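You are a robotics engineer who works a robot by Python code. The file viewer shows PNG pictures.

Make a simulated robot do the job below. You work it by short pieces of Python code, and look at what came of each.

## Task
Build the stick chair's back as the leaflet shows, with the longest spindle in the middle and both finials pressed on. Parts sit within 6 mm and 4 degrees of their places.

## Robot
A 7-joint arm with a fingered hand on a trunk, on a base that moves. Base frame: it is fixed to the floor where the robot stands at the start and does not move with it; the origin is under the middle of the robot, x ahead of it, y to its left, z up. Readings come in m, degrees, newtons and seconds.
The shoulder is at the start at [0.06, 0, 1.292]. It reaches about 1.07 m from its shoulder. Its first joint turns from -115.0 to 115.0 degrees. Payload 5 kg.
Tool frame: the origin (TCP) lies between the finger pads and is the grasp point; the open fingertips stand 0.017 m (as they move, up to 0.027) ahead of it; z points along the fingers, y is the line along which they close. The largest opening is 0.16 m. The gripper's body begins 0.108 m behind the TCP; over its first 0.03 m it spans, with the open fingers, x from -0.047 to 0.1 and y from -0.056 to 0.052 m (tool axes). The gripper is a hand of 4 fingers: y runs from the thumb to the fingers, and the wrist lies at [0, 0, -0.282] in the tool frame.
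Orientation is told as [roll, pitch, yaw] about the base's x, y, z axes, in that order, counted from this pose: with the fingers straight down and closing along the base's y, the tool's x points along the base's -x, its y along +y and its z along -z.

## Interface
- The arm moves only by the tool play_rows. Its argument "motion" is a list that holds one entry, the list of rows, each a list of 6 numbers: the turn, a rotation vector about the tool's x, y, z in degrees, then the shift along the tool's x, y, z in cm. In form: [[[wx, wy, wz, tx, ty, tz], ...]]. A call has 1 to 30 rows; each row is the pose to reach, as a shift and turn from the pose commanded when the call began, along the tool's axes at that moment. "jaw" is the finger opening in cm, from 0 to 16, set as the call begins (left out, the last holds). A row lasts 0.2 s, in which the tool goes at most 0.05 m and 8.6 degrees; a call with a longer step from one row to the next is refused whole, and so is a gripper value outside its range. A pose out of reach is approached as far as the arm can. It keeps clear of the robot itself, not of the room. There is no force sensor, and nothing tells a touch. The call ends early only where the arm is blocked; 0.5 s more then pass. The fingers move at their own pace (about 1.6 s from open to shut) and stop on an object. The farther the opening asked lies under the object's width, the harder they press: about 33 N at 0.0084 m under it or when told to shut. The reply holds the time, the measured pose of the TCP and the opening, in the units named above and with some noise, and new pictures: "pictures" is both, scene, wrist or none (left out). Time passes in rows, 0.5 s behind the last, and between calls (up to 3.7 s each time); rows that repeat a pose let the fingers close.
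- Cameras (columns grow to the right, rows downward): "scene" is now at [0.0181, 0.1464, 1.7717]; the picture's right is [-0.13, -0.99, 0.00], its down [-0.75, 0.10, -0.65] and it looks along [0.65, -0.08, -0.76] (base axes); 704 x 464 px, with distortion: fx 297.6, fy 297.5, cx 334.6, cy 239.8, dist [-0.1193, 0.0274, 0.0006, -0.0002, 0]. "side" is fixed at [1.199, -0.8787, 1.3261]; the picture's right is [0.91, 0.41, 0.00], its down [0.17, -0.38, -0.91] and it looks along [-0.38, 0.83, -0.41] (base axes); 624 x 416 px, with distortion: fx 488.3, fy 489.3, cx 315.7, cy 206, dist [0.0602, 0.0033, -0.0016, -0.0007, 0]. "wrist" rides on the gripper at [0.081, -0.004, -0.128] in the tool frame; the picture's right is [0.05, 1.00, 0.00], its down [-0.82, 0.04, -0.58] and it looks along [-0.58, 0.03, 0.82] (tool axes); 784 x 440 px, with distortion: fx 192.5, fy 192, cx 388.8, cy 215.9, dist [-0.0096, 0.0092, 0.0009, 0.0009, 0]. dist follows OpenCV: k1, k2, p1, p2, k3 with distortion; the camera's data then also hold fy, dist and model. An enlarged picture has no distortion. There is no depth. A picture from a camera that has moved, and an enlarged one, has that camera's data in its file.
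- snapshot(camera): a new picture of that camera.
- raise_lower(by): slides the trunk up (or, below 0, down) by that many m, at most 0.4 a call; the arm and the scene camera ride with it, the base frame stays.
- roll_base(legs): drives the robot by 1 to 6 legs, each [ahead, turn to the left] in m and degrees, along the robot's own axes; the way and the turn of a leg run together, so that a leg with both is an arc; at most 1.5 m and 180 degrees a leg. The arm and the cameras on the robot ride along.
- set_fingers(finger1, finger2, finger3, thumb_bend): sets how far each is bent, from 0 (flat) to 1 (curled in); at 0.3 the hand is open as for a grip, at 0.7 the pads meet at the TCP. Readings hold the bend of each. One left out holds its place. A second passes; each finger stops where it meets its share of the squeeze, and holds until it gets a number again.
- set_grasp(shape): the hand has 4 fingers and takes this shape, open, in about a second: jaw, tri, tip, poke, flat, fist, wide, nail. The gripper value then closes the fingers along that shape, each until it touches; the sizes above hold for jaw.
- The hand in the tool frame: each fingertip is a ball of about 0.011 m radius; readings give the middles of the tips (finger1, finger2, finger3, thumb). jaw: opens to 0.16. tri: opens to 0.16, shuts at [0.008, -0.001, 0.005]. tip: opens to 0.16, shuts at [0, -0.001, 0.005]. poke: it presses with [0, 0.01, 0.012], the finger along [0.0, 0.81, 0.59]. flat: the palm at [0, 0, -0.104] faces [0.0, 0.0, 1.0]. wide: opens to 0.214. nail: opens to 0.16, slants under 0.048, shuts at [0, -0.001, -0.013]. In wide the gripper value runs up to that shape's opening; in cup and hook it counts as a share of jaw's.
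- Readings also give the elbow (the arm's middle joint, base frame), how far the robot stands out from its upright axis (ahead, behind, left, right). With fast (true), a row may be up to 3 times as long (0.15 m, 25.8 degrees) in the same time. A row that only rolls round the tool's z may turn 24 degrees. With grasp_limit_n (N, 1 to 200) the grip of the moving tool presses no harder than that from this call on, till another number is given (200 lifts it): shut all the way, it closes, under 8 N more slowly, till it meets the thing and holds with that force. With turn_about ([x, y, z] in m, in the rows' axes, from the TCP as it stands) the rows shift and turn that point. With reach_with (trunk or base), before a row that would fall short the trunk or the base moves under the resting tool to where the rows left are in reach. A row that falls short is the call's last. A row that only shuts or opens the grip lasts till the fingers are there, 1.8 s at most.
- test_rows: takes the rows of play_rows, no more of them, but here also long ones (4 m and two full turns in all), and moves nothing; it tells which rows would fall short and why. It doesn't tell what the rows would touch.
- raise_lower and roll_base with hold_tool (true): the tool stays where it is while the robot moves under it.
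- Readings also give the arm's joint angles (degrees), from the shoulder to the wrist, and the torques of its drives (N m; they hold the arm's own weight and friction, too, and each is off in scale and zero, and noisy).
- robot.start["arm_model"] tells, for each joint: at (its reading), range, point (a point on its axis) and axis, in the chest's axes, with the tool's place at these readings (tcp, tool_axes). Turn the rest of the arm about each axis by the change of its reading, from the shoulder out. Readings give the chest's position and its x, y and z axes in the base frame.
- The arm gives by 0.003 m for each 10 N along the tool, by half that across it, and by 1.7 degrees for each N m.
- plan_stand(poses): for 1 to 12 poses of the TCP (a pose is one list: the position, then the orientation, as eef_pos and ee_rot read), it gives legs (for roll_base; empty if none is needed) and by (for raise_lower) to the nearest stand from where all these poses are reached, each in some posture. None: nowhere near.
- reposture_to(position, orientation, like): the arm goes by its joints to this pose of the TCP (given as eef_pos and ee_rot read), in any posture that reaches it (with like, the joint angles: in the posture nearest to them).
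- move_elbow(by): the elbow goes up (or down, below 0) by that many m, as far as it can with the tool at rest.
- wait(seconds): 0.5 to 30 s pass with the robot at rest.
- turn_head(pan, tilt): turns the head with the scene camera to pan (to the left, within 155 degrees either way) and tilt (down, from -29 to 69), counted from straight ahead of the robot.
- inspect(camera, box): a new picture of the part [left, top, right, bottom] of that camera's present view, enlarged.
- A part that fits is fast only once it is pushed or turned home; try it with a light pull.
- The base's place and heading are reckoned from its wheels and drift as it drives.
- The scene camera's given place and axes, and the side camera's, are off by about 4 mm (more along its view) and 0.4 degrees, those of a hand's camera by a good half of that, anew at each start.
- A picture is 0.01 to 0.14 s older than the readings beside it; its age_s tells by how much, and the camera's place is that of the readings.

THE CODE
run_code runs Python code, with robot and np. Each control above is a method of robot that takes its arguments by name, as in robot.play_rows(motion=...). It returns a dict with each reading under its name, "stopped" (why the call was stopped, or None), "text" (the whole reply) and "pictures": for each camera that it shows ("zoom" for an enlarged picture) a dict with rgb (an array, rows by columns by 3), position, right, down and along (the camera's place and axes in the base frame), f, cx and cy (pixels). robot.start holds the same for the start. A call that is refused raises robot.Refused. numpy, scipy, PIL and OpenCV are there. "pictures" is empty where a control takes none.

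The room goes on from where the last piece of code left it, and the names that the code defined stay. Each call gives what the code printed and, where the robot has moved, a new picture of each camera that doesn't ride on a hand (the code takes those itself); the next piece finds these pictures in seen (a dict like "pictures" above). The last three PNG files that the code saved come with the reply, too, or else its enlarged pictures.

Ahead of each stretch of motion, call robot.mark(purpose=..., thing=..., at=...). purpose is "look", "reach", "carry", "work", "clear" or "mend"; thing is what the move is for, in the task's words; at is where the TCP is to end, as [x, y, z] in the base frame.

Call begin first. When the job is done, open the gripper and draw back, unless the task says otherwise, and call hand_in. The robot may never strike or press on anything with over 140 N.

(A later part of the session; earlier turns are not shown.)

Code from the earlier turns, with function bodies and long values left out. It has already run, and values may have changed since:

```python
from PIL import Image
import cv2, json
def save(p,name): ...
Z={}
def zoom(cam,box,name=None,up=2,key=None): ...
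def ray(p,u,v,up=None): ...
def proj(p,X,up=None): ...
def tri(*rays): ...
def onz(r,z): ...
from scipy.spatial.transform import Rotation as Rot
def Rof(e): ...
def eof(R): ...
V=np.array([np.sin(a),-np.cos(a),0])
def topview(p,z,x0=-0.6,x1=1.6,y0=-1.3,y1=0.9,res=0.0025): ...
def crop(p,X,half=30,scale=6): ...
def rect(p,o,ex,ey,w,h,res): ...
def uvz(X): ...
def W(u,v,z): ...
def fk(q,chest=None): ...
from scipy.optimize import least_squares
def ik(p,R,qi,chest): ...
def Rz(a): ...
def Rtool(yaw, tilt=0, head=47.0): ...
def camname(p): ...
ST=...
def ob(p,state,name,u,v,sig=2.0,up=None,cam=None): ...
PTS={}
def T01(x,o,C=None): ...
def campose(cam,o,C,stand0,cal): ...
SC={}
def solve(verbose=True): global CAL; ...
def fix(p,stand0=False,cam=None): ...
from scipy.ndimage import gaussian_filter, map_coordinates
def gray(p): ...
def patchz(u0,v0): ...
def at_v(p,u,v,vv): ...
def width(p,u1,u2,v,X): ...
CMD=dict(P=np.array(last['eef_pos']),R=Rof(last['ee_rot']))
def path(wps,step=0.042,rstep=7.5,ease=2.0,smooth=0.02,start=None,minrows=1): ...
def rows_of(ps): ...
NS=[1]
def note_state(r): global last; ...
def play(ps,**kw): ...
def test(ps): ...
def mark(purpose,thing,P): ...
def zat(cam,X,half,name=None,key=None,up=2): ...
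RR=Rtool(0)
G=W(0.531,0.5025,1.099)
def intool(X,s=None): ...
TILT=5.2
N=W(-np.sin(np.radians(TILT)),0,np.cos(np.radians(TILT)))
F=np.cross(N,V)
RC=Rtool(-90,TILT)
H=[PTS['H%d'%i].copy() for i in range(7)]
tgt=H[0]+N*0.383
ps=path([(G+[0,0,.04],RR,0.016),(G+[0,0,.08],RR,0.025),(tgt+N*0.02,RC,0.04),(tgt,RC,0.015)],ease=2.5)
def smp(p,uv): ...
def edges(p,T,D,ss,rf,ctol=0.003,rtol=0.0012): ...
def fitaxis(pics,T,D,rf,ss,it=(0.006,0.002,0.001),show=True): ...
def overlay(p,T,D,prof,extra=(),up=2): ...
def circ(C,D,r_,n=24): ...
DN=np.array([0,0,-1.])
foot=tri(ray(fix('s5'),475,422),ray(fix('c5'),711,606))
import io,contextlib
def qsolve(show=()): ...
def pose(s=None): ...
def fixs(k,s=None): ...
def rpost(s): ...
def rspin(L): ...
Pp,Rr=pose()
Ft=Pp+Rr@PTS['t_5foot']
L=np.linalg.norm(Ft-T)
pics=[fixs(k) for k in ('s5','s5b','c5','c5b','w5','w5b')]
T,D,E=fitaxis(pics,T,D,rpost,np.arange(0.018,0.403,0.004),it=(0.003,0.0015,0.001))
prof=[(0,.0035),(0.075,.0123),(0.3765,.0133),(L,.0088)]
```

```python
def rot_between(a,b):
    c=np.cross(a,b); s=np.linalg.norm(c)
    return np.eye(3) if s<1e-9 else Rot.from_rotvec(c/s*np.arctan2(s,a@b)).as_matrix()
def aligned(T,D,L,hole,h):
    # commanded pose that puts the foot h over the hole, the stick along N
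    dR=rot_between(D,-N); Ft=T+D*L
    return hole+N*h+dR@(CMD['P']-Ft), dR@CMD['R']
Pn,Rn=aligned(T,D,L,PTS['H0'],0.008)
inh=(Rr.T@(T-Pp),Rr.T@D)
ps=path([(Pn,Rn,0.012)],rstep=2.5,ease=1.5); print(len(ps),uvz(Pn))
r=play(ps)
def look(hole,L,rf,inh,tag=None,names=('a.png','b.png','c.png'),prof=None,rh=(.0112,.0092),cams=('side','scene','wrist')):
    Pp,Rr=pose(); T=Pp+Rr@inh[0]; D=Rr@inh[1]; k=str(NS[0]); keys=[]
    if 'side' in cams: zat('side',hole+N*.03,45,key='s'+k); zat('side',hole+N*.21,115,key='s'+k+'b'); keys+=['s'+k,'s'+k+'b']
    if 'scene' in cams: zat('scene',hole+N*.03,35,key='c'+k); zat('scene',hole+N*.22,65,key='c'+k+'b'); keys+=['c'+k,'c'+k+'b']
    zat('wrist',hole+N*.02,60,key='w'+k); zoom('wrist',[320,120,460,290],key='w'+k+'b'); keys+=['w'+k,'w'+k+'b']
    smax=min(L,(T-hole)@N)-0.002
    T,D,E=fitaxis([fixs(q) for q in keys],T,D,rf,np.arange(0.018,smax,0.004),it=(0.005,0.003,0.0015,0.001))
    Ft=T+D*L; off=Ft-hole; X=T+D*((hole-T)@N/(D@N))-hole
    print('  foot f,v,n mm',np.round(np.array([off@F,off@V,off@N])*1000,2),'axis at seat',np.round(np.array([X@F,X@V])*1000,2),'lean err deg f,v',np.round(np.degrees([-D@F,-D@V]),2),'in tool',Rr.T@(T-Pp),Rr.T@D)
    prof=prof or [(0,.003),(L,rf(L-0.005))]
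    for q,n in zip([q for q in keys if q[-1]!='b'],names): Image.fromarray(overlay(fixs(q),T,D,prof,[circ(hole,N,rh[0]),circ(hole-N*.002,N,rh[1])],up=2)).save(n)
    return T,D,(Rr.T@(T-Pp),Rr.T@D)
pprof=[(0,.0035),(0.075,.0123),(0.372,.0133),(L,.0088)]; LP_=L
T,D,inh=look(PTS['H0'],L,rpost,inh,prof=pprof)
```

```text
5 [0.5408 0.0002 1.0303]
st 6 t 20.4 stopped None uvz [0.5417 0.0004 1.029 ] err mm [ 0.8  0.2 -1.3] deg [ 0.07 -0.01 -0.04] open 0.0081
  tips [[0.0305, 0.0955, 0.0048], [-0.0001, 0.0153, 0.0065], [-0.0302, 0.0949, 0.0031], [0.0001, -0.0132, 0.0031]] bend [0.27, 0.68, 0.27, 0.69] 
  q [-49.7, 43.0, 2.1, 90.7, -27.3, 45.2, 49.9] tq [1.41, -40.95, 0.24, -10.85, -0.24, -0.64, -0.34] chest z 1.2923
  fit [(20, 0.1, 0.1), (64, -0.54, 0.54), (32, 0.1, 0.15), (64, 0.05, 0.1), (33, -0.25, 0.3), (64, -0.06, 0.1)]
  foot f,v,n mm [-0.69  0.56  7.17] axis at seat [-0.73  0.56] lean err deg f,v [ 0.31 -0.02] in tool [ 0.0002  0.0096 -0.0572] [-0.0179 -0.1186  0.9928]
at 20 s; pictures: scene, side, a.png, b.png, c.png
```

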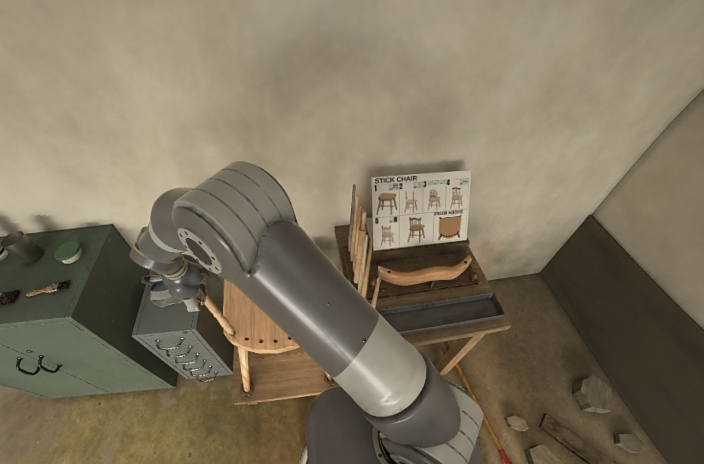

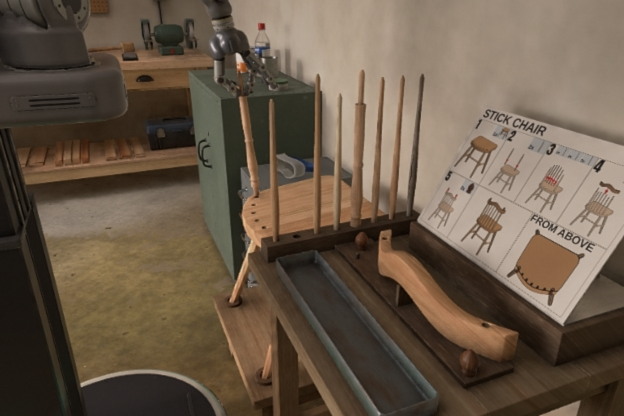

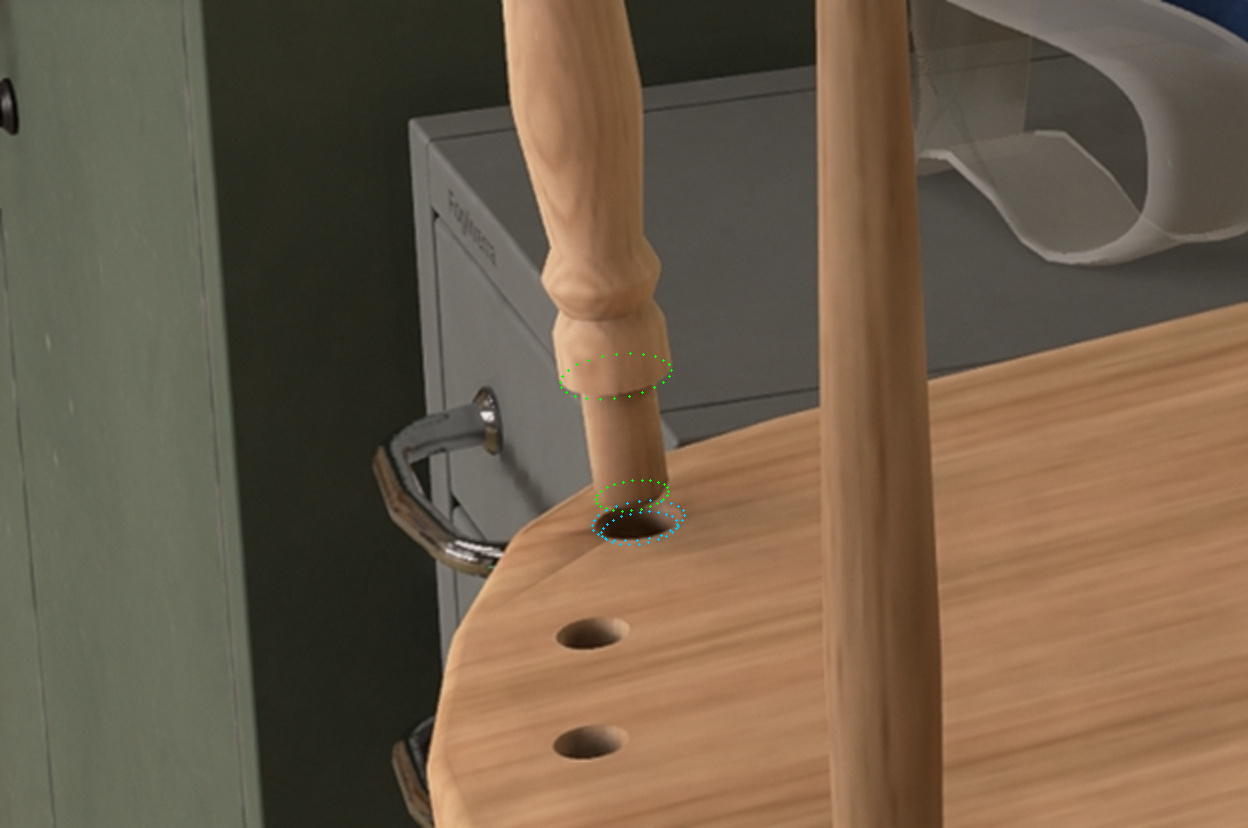

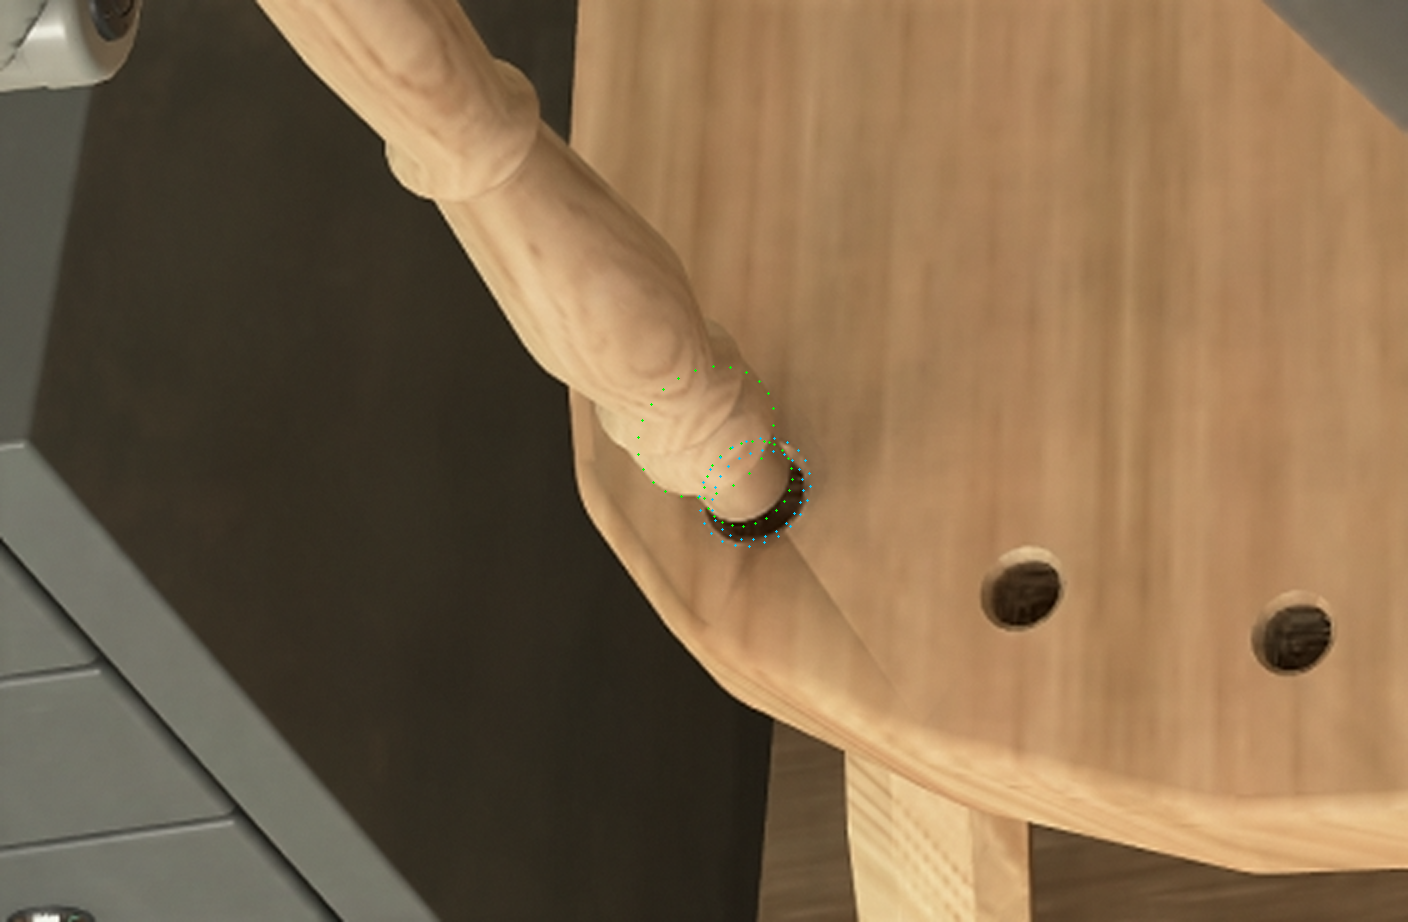

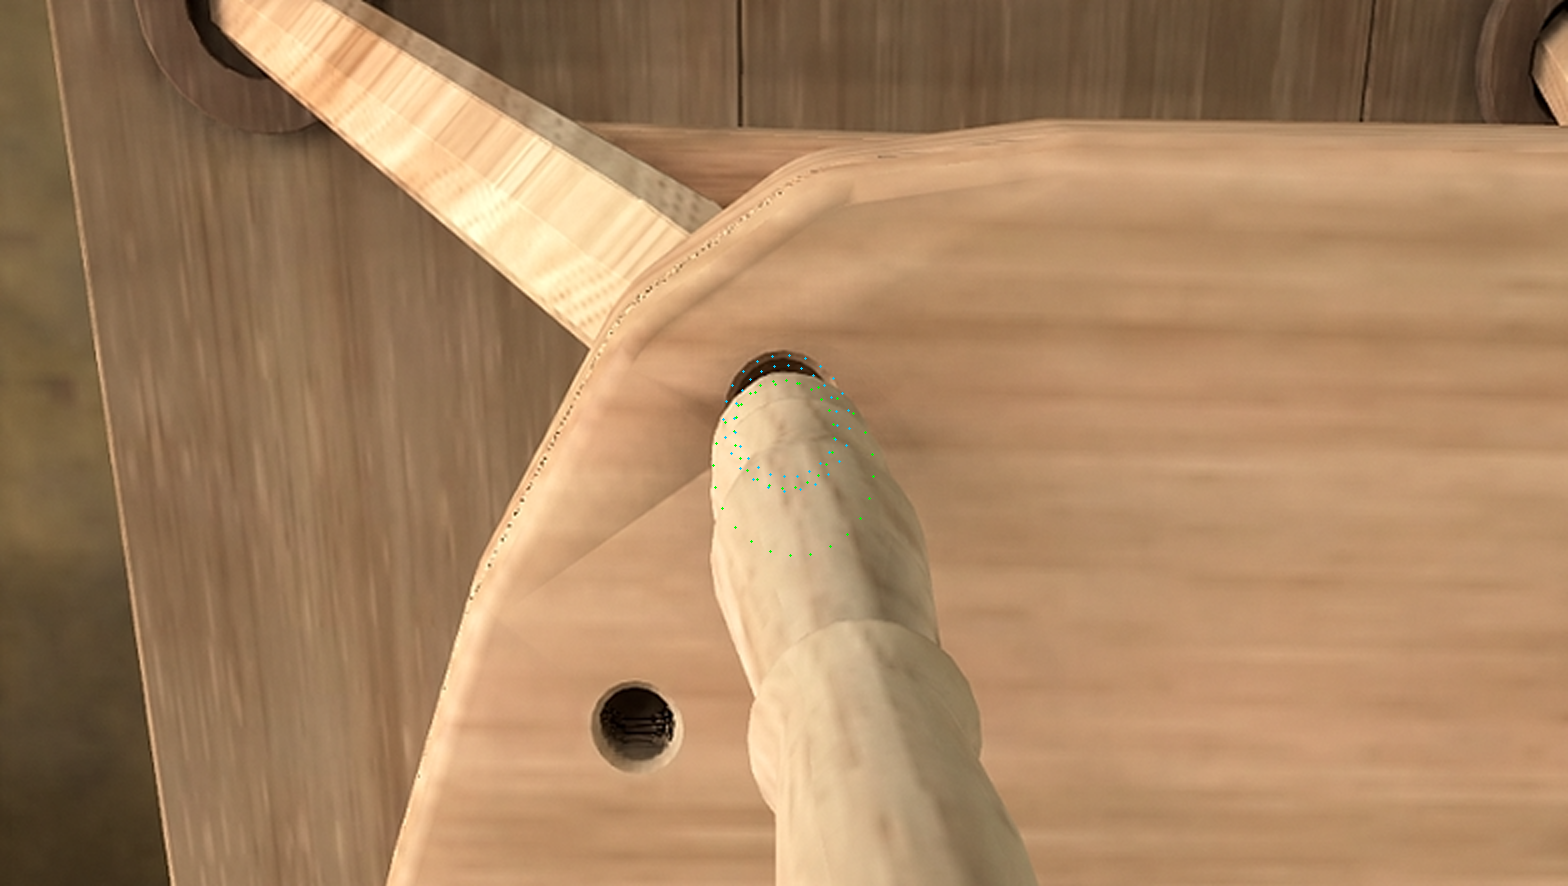

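```python
def force(s0,s1=None):
    # force on the tool from the change of the drives' torques, and from the arm's give
    a=ST[s0];b=ST[s1 or NS[0]]
    e=(b['P']-b['CP'])-(a['P']-a['CP'])
    print('  give f,v,n mm',np.round(np.array([e@F,e@V,e@N])*1000,1),'dtq',(b['tq']-a['tq']).round(2))
Pn,Rn=aligned(T,D,L,PTS['H0']+V*0.0005,0.004)
mark("work","first post",Pn-N*0.042)
ps=path([(Pn,Rn,0.004),(Pn-N*0.010,Rn,0.005),(Pn-N*0.042,Rn,0.007)],ease=1.0); print(len(ps))
r=play(ps); force(6)
T,D,inh=look(PTS['H0'],L,rpost,inh,prof=pprof)
zoom('wrist',[320,120,460,290],'c.png')
```

```text
9
st 7 t 22.4 stopped None uvz [0.545  0.0004 0.9888] err mm [1.3 0.2 3.6] deg [0.15 0.28 0.05] open 0.0085
  tips [[0.0305, 0.0955, 0.0048], [-0.0001, 0.0153, 0.0065], [-0.0302, 0.0949, 0.0031], [0.0001, -0.0132, 0.0031]] bend [0.27, 0.68, 0.27, 0.69] 
  q [-50.4, 47.2, 1.0, 90.3, -27.0, 40.5, 52.7] tq [1.17, -34.01, -0.89, -7.1, -0.09, -0.61, -0.26] chest z 1.2935
  give f,v,n mm [ 0.9 -0.   4.8] dtq [-0.24  6.94 -1.13  3.75  0.15  0.03  0.08]
  fit [(25, 0.12, 0.12), (59, -0.45, 0.53), (37, 0.09, 0.09), (59, -0.01, 0.06), (32, -0.21, 0.3), (59, -0.03, 0.11)]
  foot f,v,n mm [ -0.51   0.81 -33.14] axis at seat [-0.38  0.71] lean err deg f,v [ 0.23 -0.17] in tool [ 0.0011  0.0102 -0.0571] [-0.0224 -0.1276  0.9916]
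at 22 s; pictures: scene, side, a.png, b.png, c.png
```

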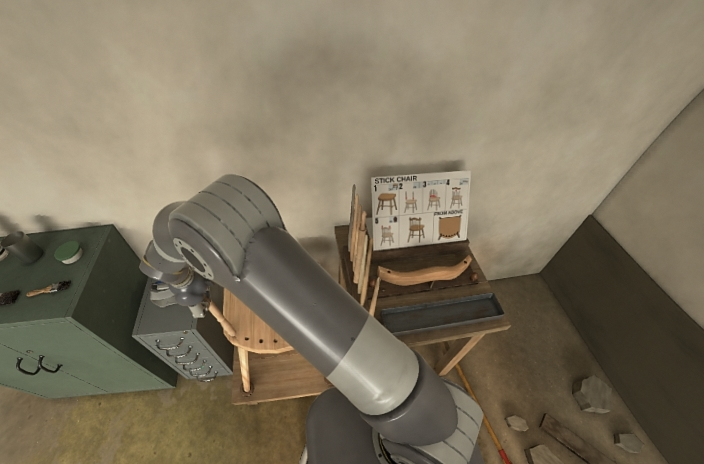

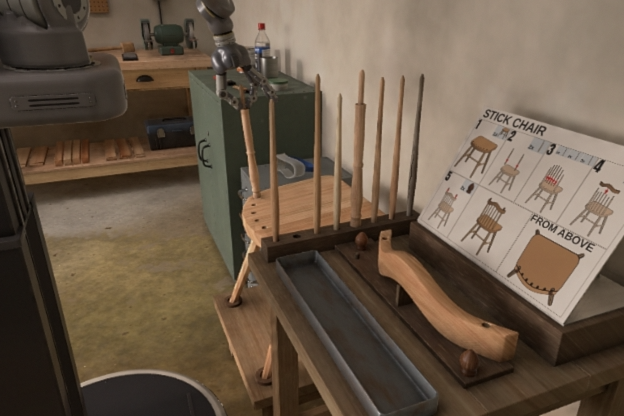

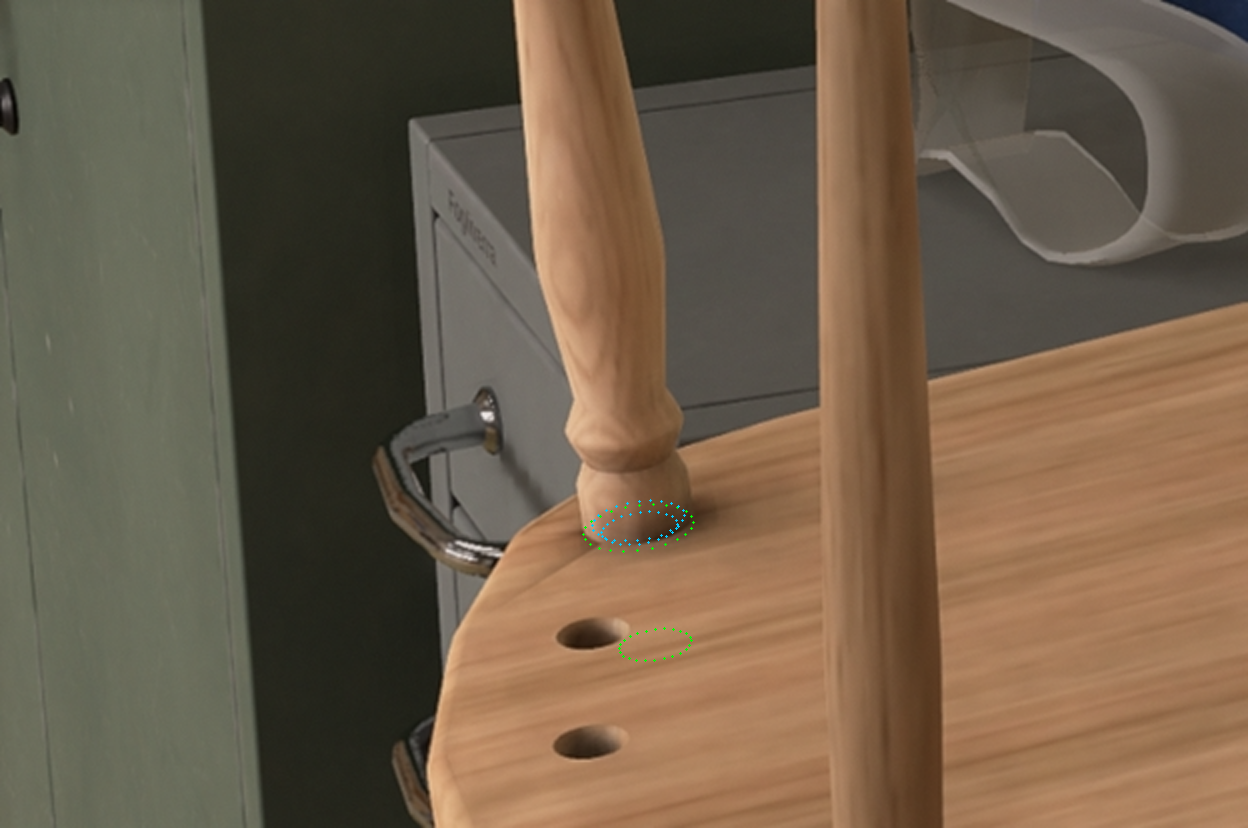

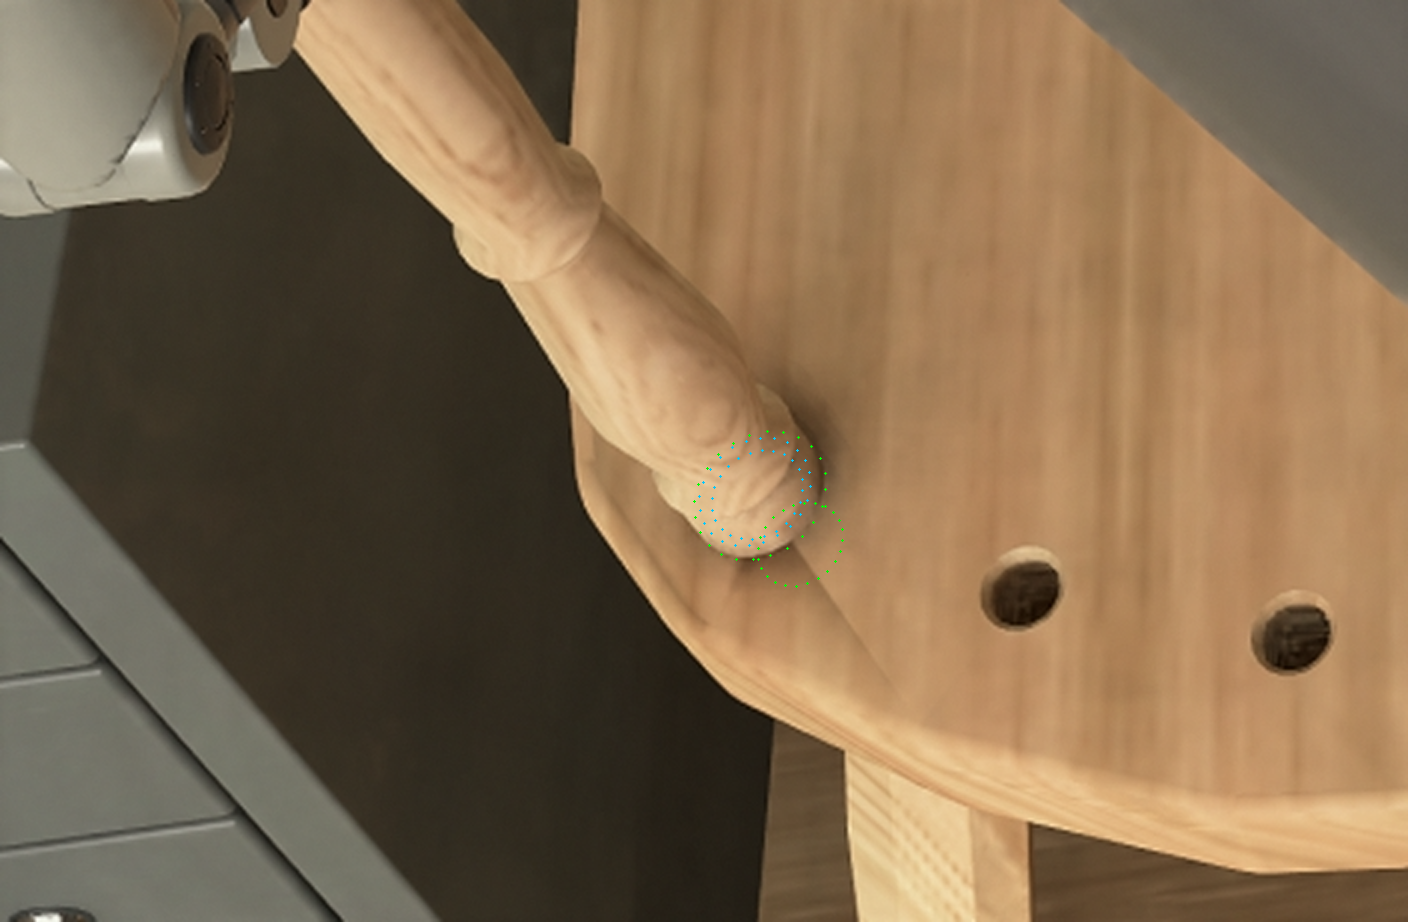

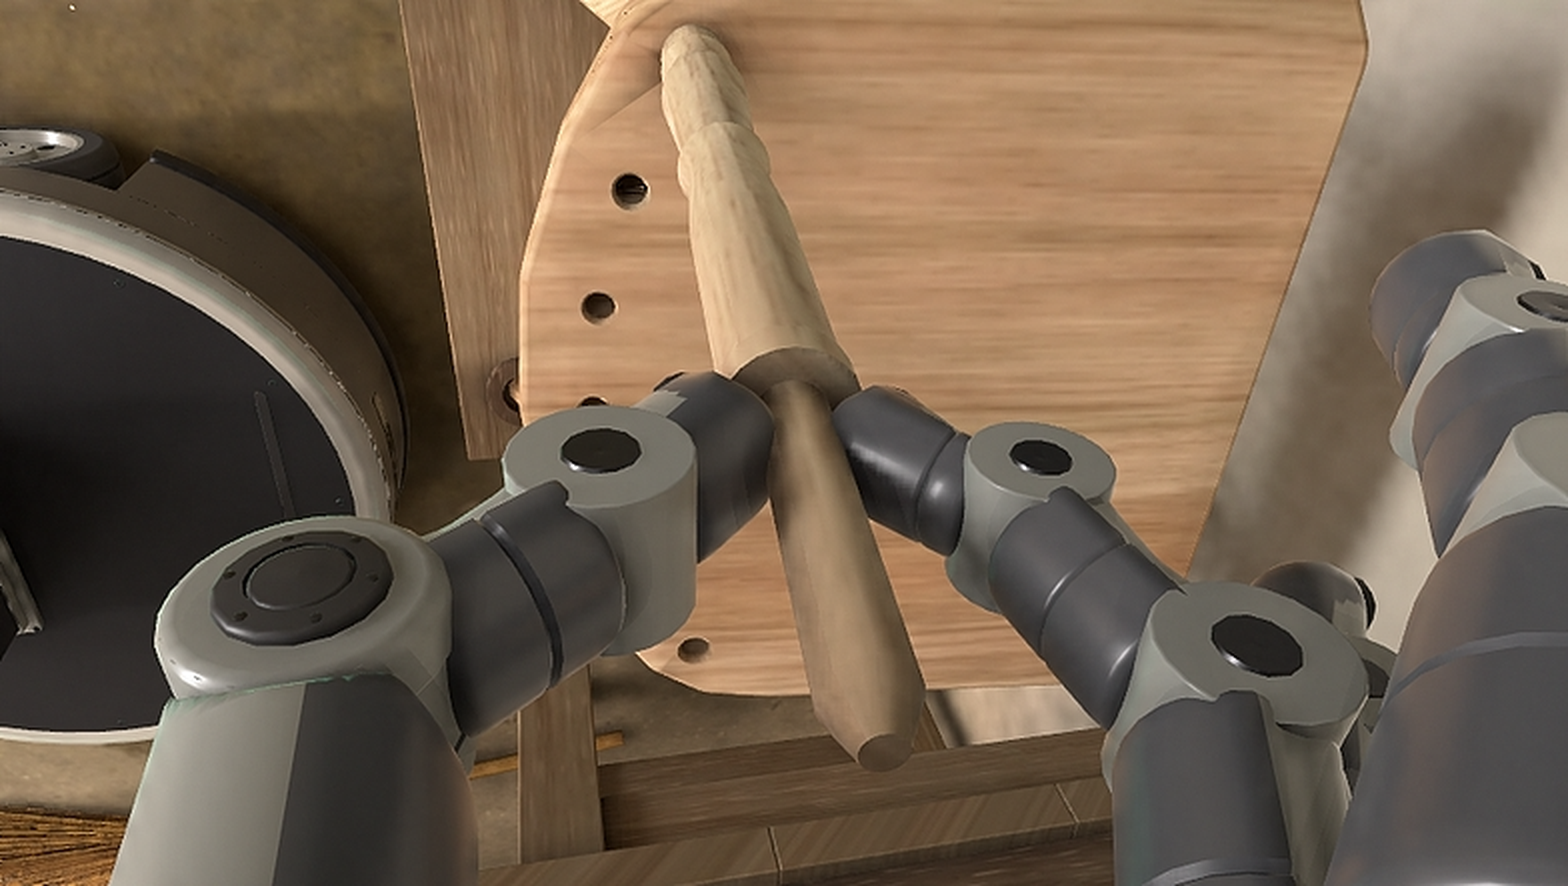

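```python
zat('side',PTS['H0']+N*.01,22,key='sA')
r=play([(CMD['P']+N*0.0035,CMD['R']),(CMD['P']+N*0.007,CMD['R'])]); force(6)
print('tcp rose mm',(ST[NS[0]]['P']-ST[7]['P'])@N*1000)
zat('side',PTS['H0']+N*.01,22,key='sB')
Image.fromarray(np.hstack([Z['sA']['rgb'],Z['sB']['rgb']])).save('a.png')
```

```text
st 8 t 23.3 stopped None uvz [0.5443 0.0008 0.9904] err mm [ 1.2  0.6 -1.8] deg [ 0.05 -0.02  0.05] open 0.0084
  tips [[0.0305, 0.0955, 0.0048], [-0.0001, 0.0153, 0.0065], [-0.0302, 0.0949, 0.0031], [0.0001, -0.0132, 0.0031]] bend [0.27, 0.68, 0.27, 0.69] 
  q [-50.4, 46.8, 1.1, 90.6, -27.0, 40.8, 52.5] tq [1.67, -41.62, -0.01, -10.68, -0.24, -0.61, -0.34] chest z 1.2923
  give f,v,n mm [ 0.3  0.4 -0.5] dtq [ 0.26 -0.67 -0.25  0.17  0.    0.03  0.  ]
tcp rose mm 1.6588048704100622
at 23 s; pictures: scene, side, a.png
```

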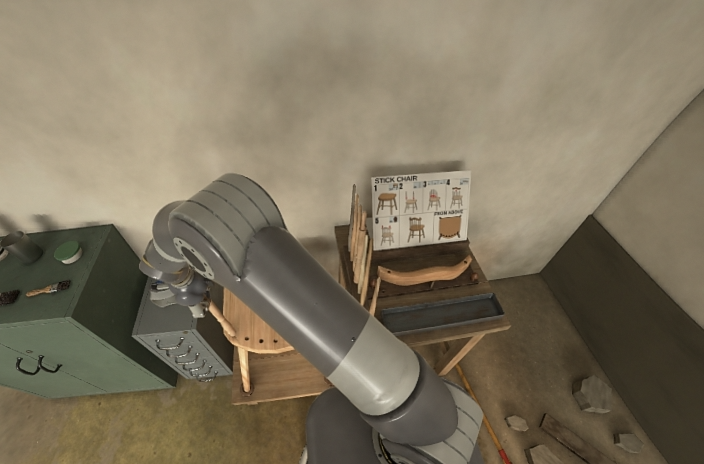

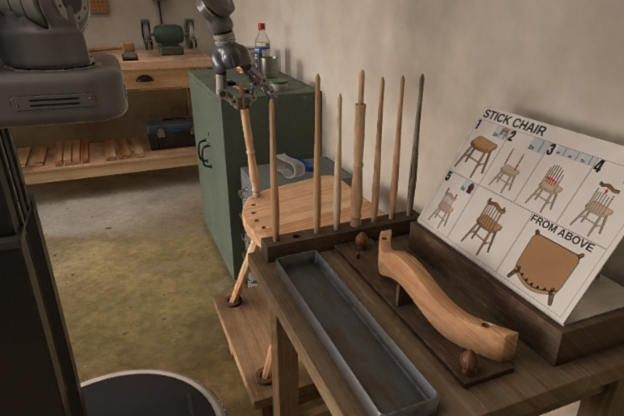

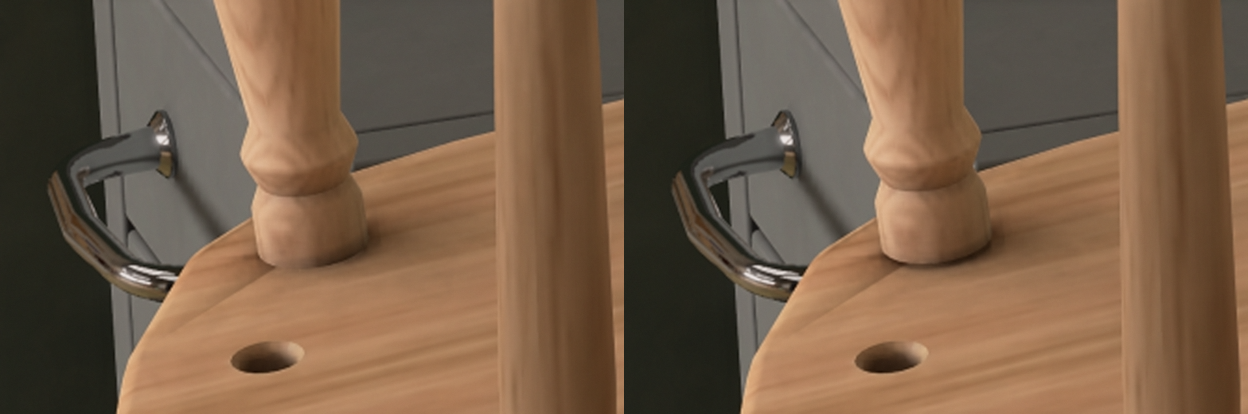

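```python
Pk=CMD['P'].copy()
r=play(path([(Pk-N*0.0145,None,0.005)],ease=1.0)+[(Pk-N*0.0145,CMD['R'])]); force(6)
print('tcp vs first press mm',(ST[NS[0]]['P']-ST[7]['P'])@N*1000)
zat('side',PTS['H0']+N*.01,22,key='sB')
Image.fromarray(np.hstack([Z['sA']['rgb'],Z['sB']['rgb']])).save('a.png')
zoom('wrist',[320,120,460,290],'c.png')
```

```text
st 9 t 24.4 stopped None uvz [ 0.5457 -0.0005  0.9877] err mm [ 1.3 -0.7 10. ] deg [0.45 0.38 0.05] open 0.0089
  tips [[0.0305, 0.0955, 0.0048], [0.0009, 0.0147, 0.0062], [-0.0302, 0.0949, 0.0031], [-0.0001, -0.0115, 0.0015]] bend [0.27, 0.68, 0.27, 0.69] 
  q [-50.5, 47.4, 1.0, 90.2, -26.9, 40.1, 52.8] tq [1.45, -23.36, -0.92, -2.96, 0.09, -0.23, -0.28] chest z 1.2926
  give f,v,n mm [ 1.4 -0.9 11.2] dtq [ 0.04 17.59 -1.16  7.89  0.33  0.41  0.06]
tcp vs first press mm -1.1560235045813714
at 24 s; pictures: scene, side, a.png, c.png
```

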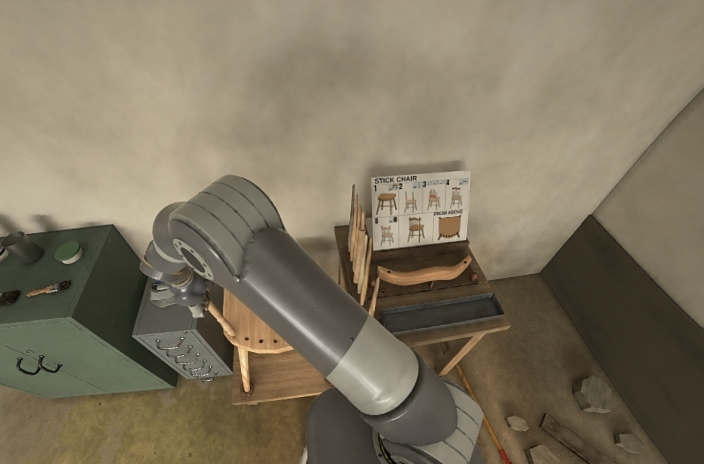

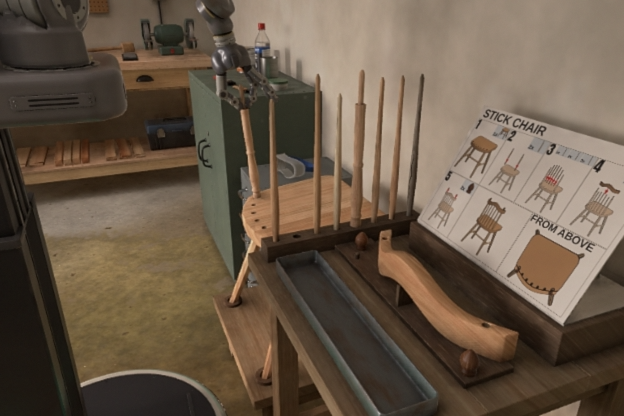

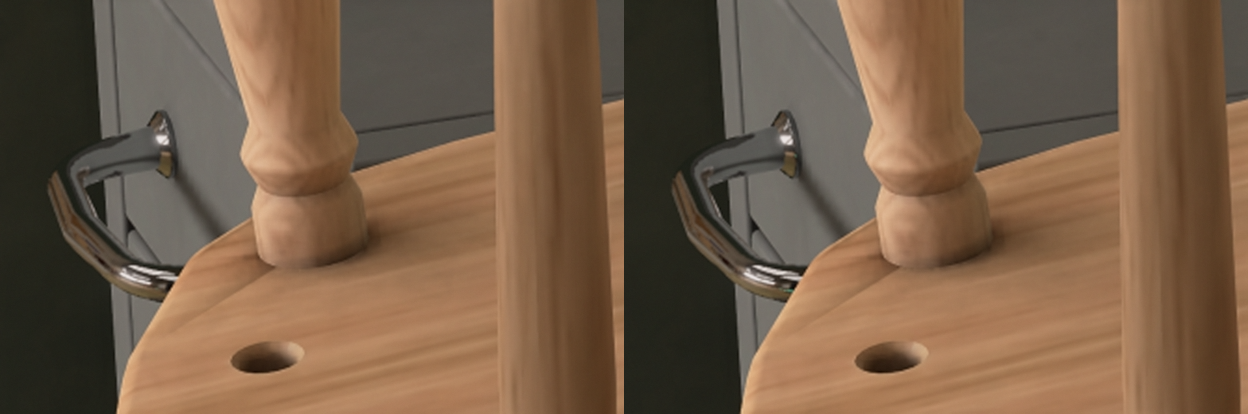

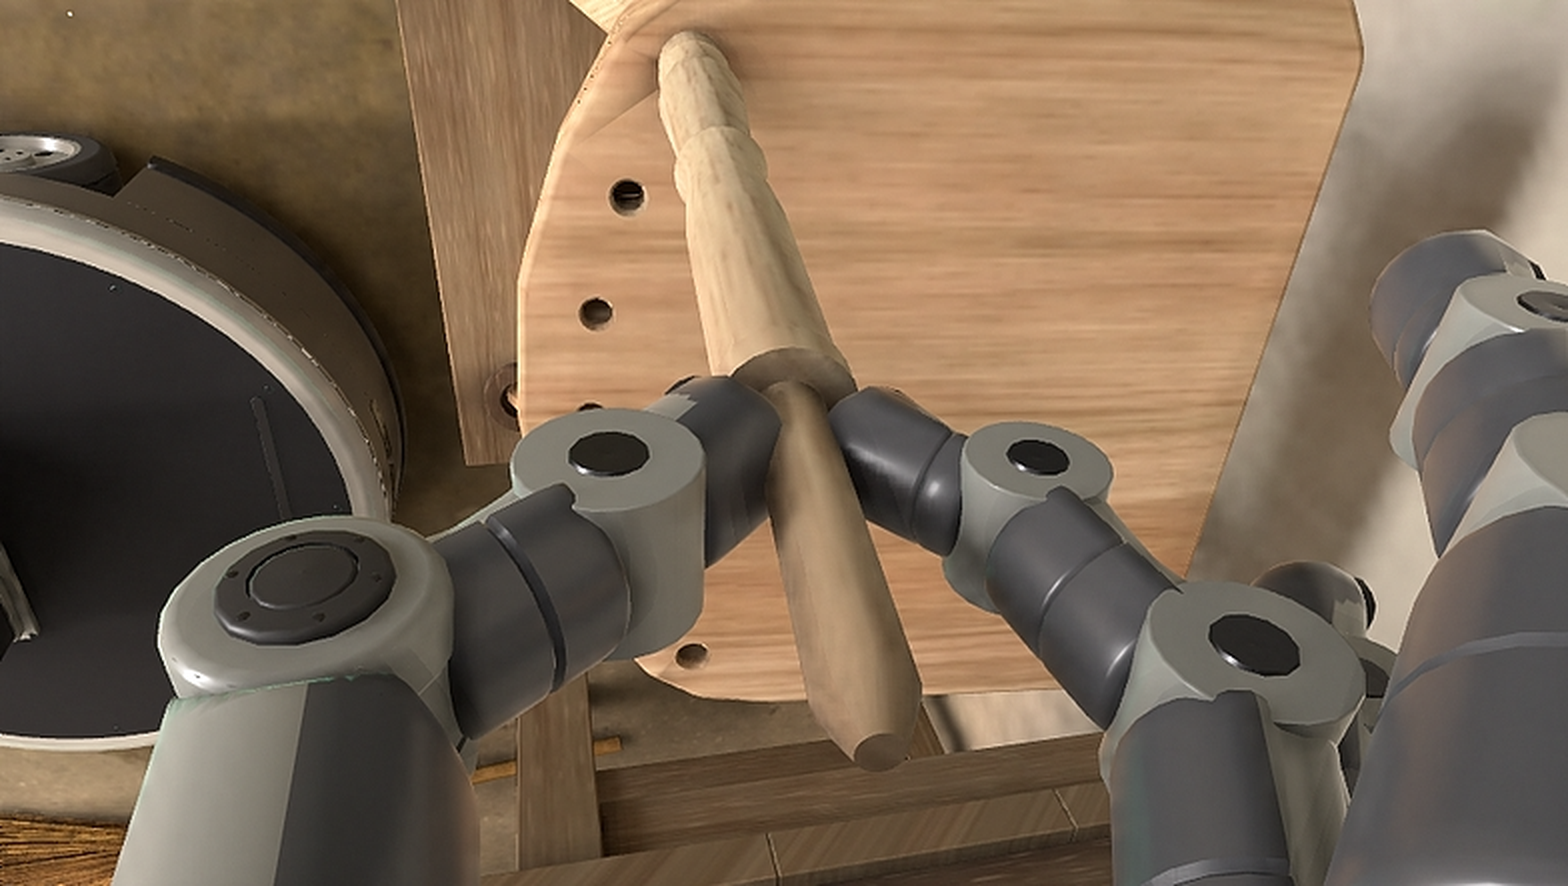

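```python
r=play(path([(Pk+N*0.0005,None,0.006)],ease=1.0)); force(6)
print('tcp vs first press mm',(ST[NS[0]]['P']-ST[7]['P'])@N*1000)
zat('side',PTS['H0']+N*.01,22,key='sB')
Image.fromarray(np.hstack([Z['sA']['rgb'],Z['sB']['rgb']])).save('a.png')
```

```text
st 10 t 25.5 stopped None uvz [0.5451 0.0004 0.9909] err mm [ 2.   0.1 -1.8] deg [0.25 0.18 0.05] open 0.0085
  tips [[0.0305, 0.0955, 0.0048], [0.0009, 0.0147, 0.0062], [-0.0302, 0.0949, 0.0031], [-0.0003, -0.0119, 0.0016]] bend [0.27, 0.68, 0.27, 0.69] 
  q [-50.6, 46.7, 0.9, 90.7, -26.9, 40.6, 52.6] tq [1.2, -41.36, -0.07, -10.76, -0.22, -0.48, -0.38] chest z 1.2917
  give f,v,n mm [ 1.1 -0.1 -0.6] dtq [-0.21 -0.41 -0.31  0.09  0.02  0.16 -0.04]
tcp vs first press mm 2.084728789792035
at 26 s; pictures: scene, side, a.png
```

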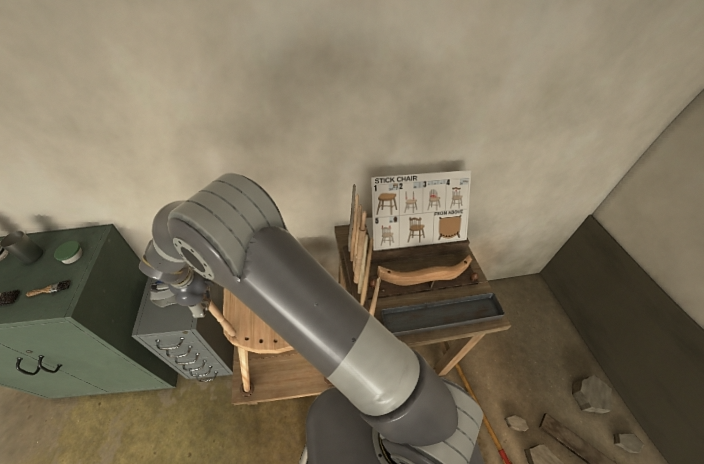

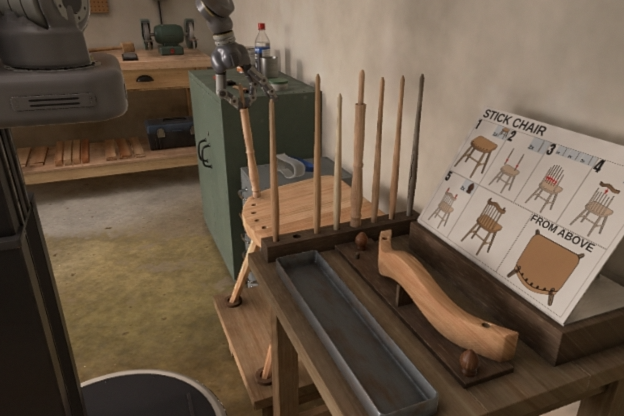

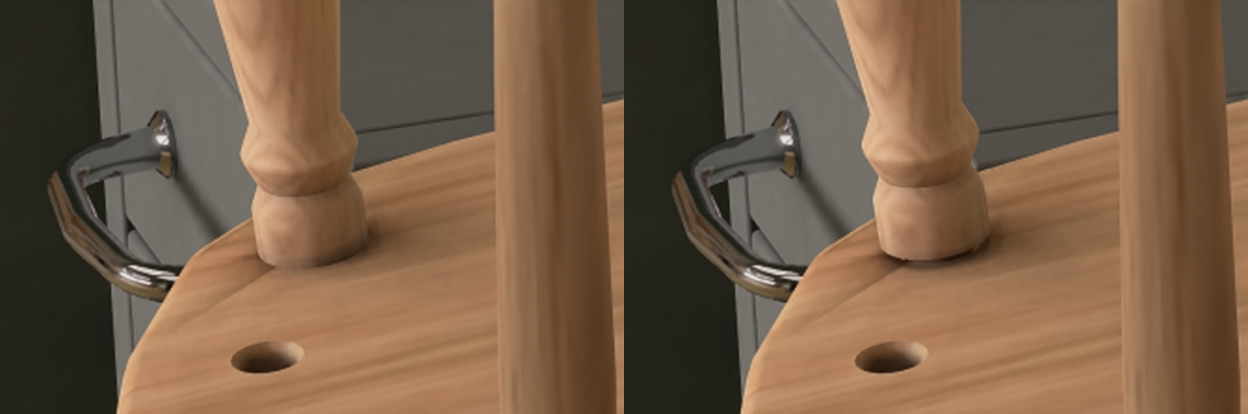

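```python
def Rx(a): return Rot.from_euler('x',a,degrees=True).as_matrix()
def grasp_pose(i,depth,skew=6.6,y0=0.0015,yaw=0):
    R=Rtool(yaw)@Rx(-skew); X=PTS['T%d'%i]-[0,0,depth]      # X: the point of the axis between the pads
    return X-R@np.array([0,y0,0.005]),R
Gp,Gr=grasp_pose(4,0.062); print(uvz(Gp),Gr.T@DN)
def leave_and_reach(Gp,Gr,thing,prev,up=0.085,jaw=4.0,pre=[]):
    P0=CMD['P'].copy(); R0_=CMD['R'].copy()
    mark("clear",prev,P0+N*up)
    play(pre+[(pre[-1][0] if pre else P0,R0_)],jaw=jaw)
    top=np.array([Gp[0],Gp[1],1.215])
    mid=top-V*0.13; mid[2]=1.205
    mark("reach",thing,Gp)
    ps=path([(P0+N*up,R0_,0.03),(mid,Gr,0.046),(top,Gr,0.04),(Gp+[0,0,.05],Gr,0.032),(Gp,Gr,0.022)],rstep=8)
    t=test(ps); return play(ps)
r=leave_and_reach(Gp,Gr,"second post","first post",pre=[(CMD['P']-N*0.003,CMD['R'])])
zoom('wrist',[320,120,460,290],'b.png',key='w%d'%NS[0]); zat('side',Gp+[0,0,.02],70,'a.png',key='s%d'%NS[0]); zat('side',PTS['H0']+N*.2,115,'c.png',key='s%db'%NS[0])
print(intool(PTS['T4']-[0,0,.062])*1000)
```

```text
[0.6858 0.5045 1.0991] [ 0.     -0.1149  0.9934]
st 11 t 26.4 stopped None uvz [0.5437 0.0002 0.9884] err mm [ 0.3 -0.1 -1.3] deg [0.05 0.18 0.05] open 0.0231
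  tips [[0.0304, 0.1, 0.0018], [-0.0001, 0.0214, 0.0058], [-0.0301, 0.0998, 0.0025], [-0.0001, -0.0204, 0.0021]] bend [0.23, 0.64, 0.23, 0.65] 
  q [-50.5, 47.0, 0.9, 90.6, -26.9, 40.5, 52.6] tq [1.53, -40.19, -0.65, -10.35, -0.15, -0.73, -0.26] chest z 1.2918
24 every row is in reach
fingertips at the last pose, as now bent (base frame): [[0.735, 0.212, 1.116], [0.816, 0.177, 1.096], [0.776, 0.256, 1.116], [0.858, 0.138, 1.092]]
st 12 t 31.8 stopped None uvz [0.6857 0.5045 1.0995] err mm [-0.1  0.   0.4] deg [-0.1 -0.  -0.2] open 0.0413
  tips [[0.0306, 0.124, -0.0142], [-0.0008, 0.0309, 0.0063], [-0.0297, 0.1237, -0.014], [-0.0003, -0.0332, 0.0046]] bend [0.01, 0.6, 0.01, 0.6] 
  q [23.3, 37.3, 24.6, 92.6, -27.1, 62.8, -104.8] tq [1.62, -35.81, 3.12, -10.34, 0.28, -0.11, -0.28] chest z 1.2918
[-0.0887  1.5006  5.4244]
at 32 s; pictures: scene, side, b.png, a.png, c.png
```

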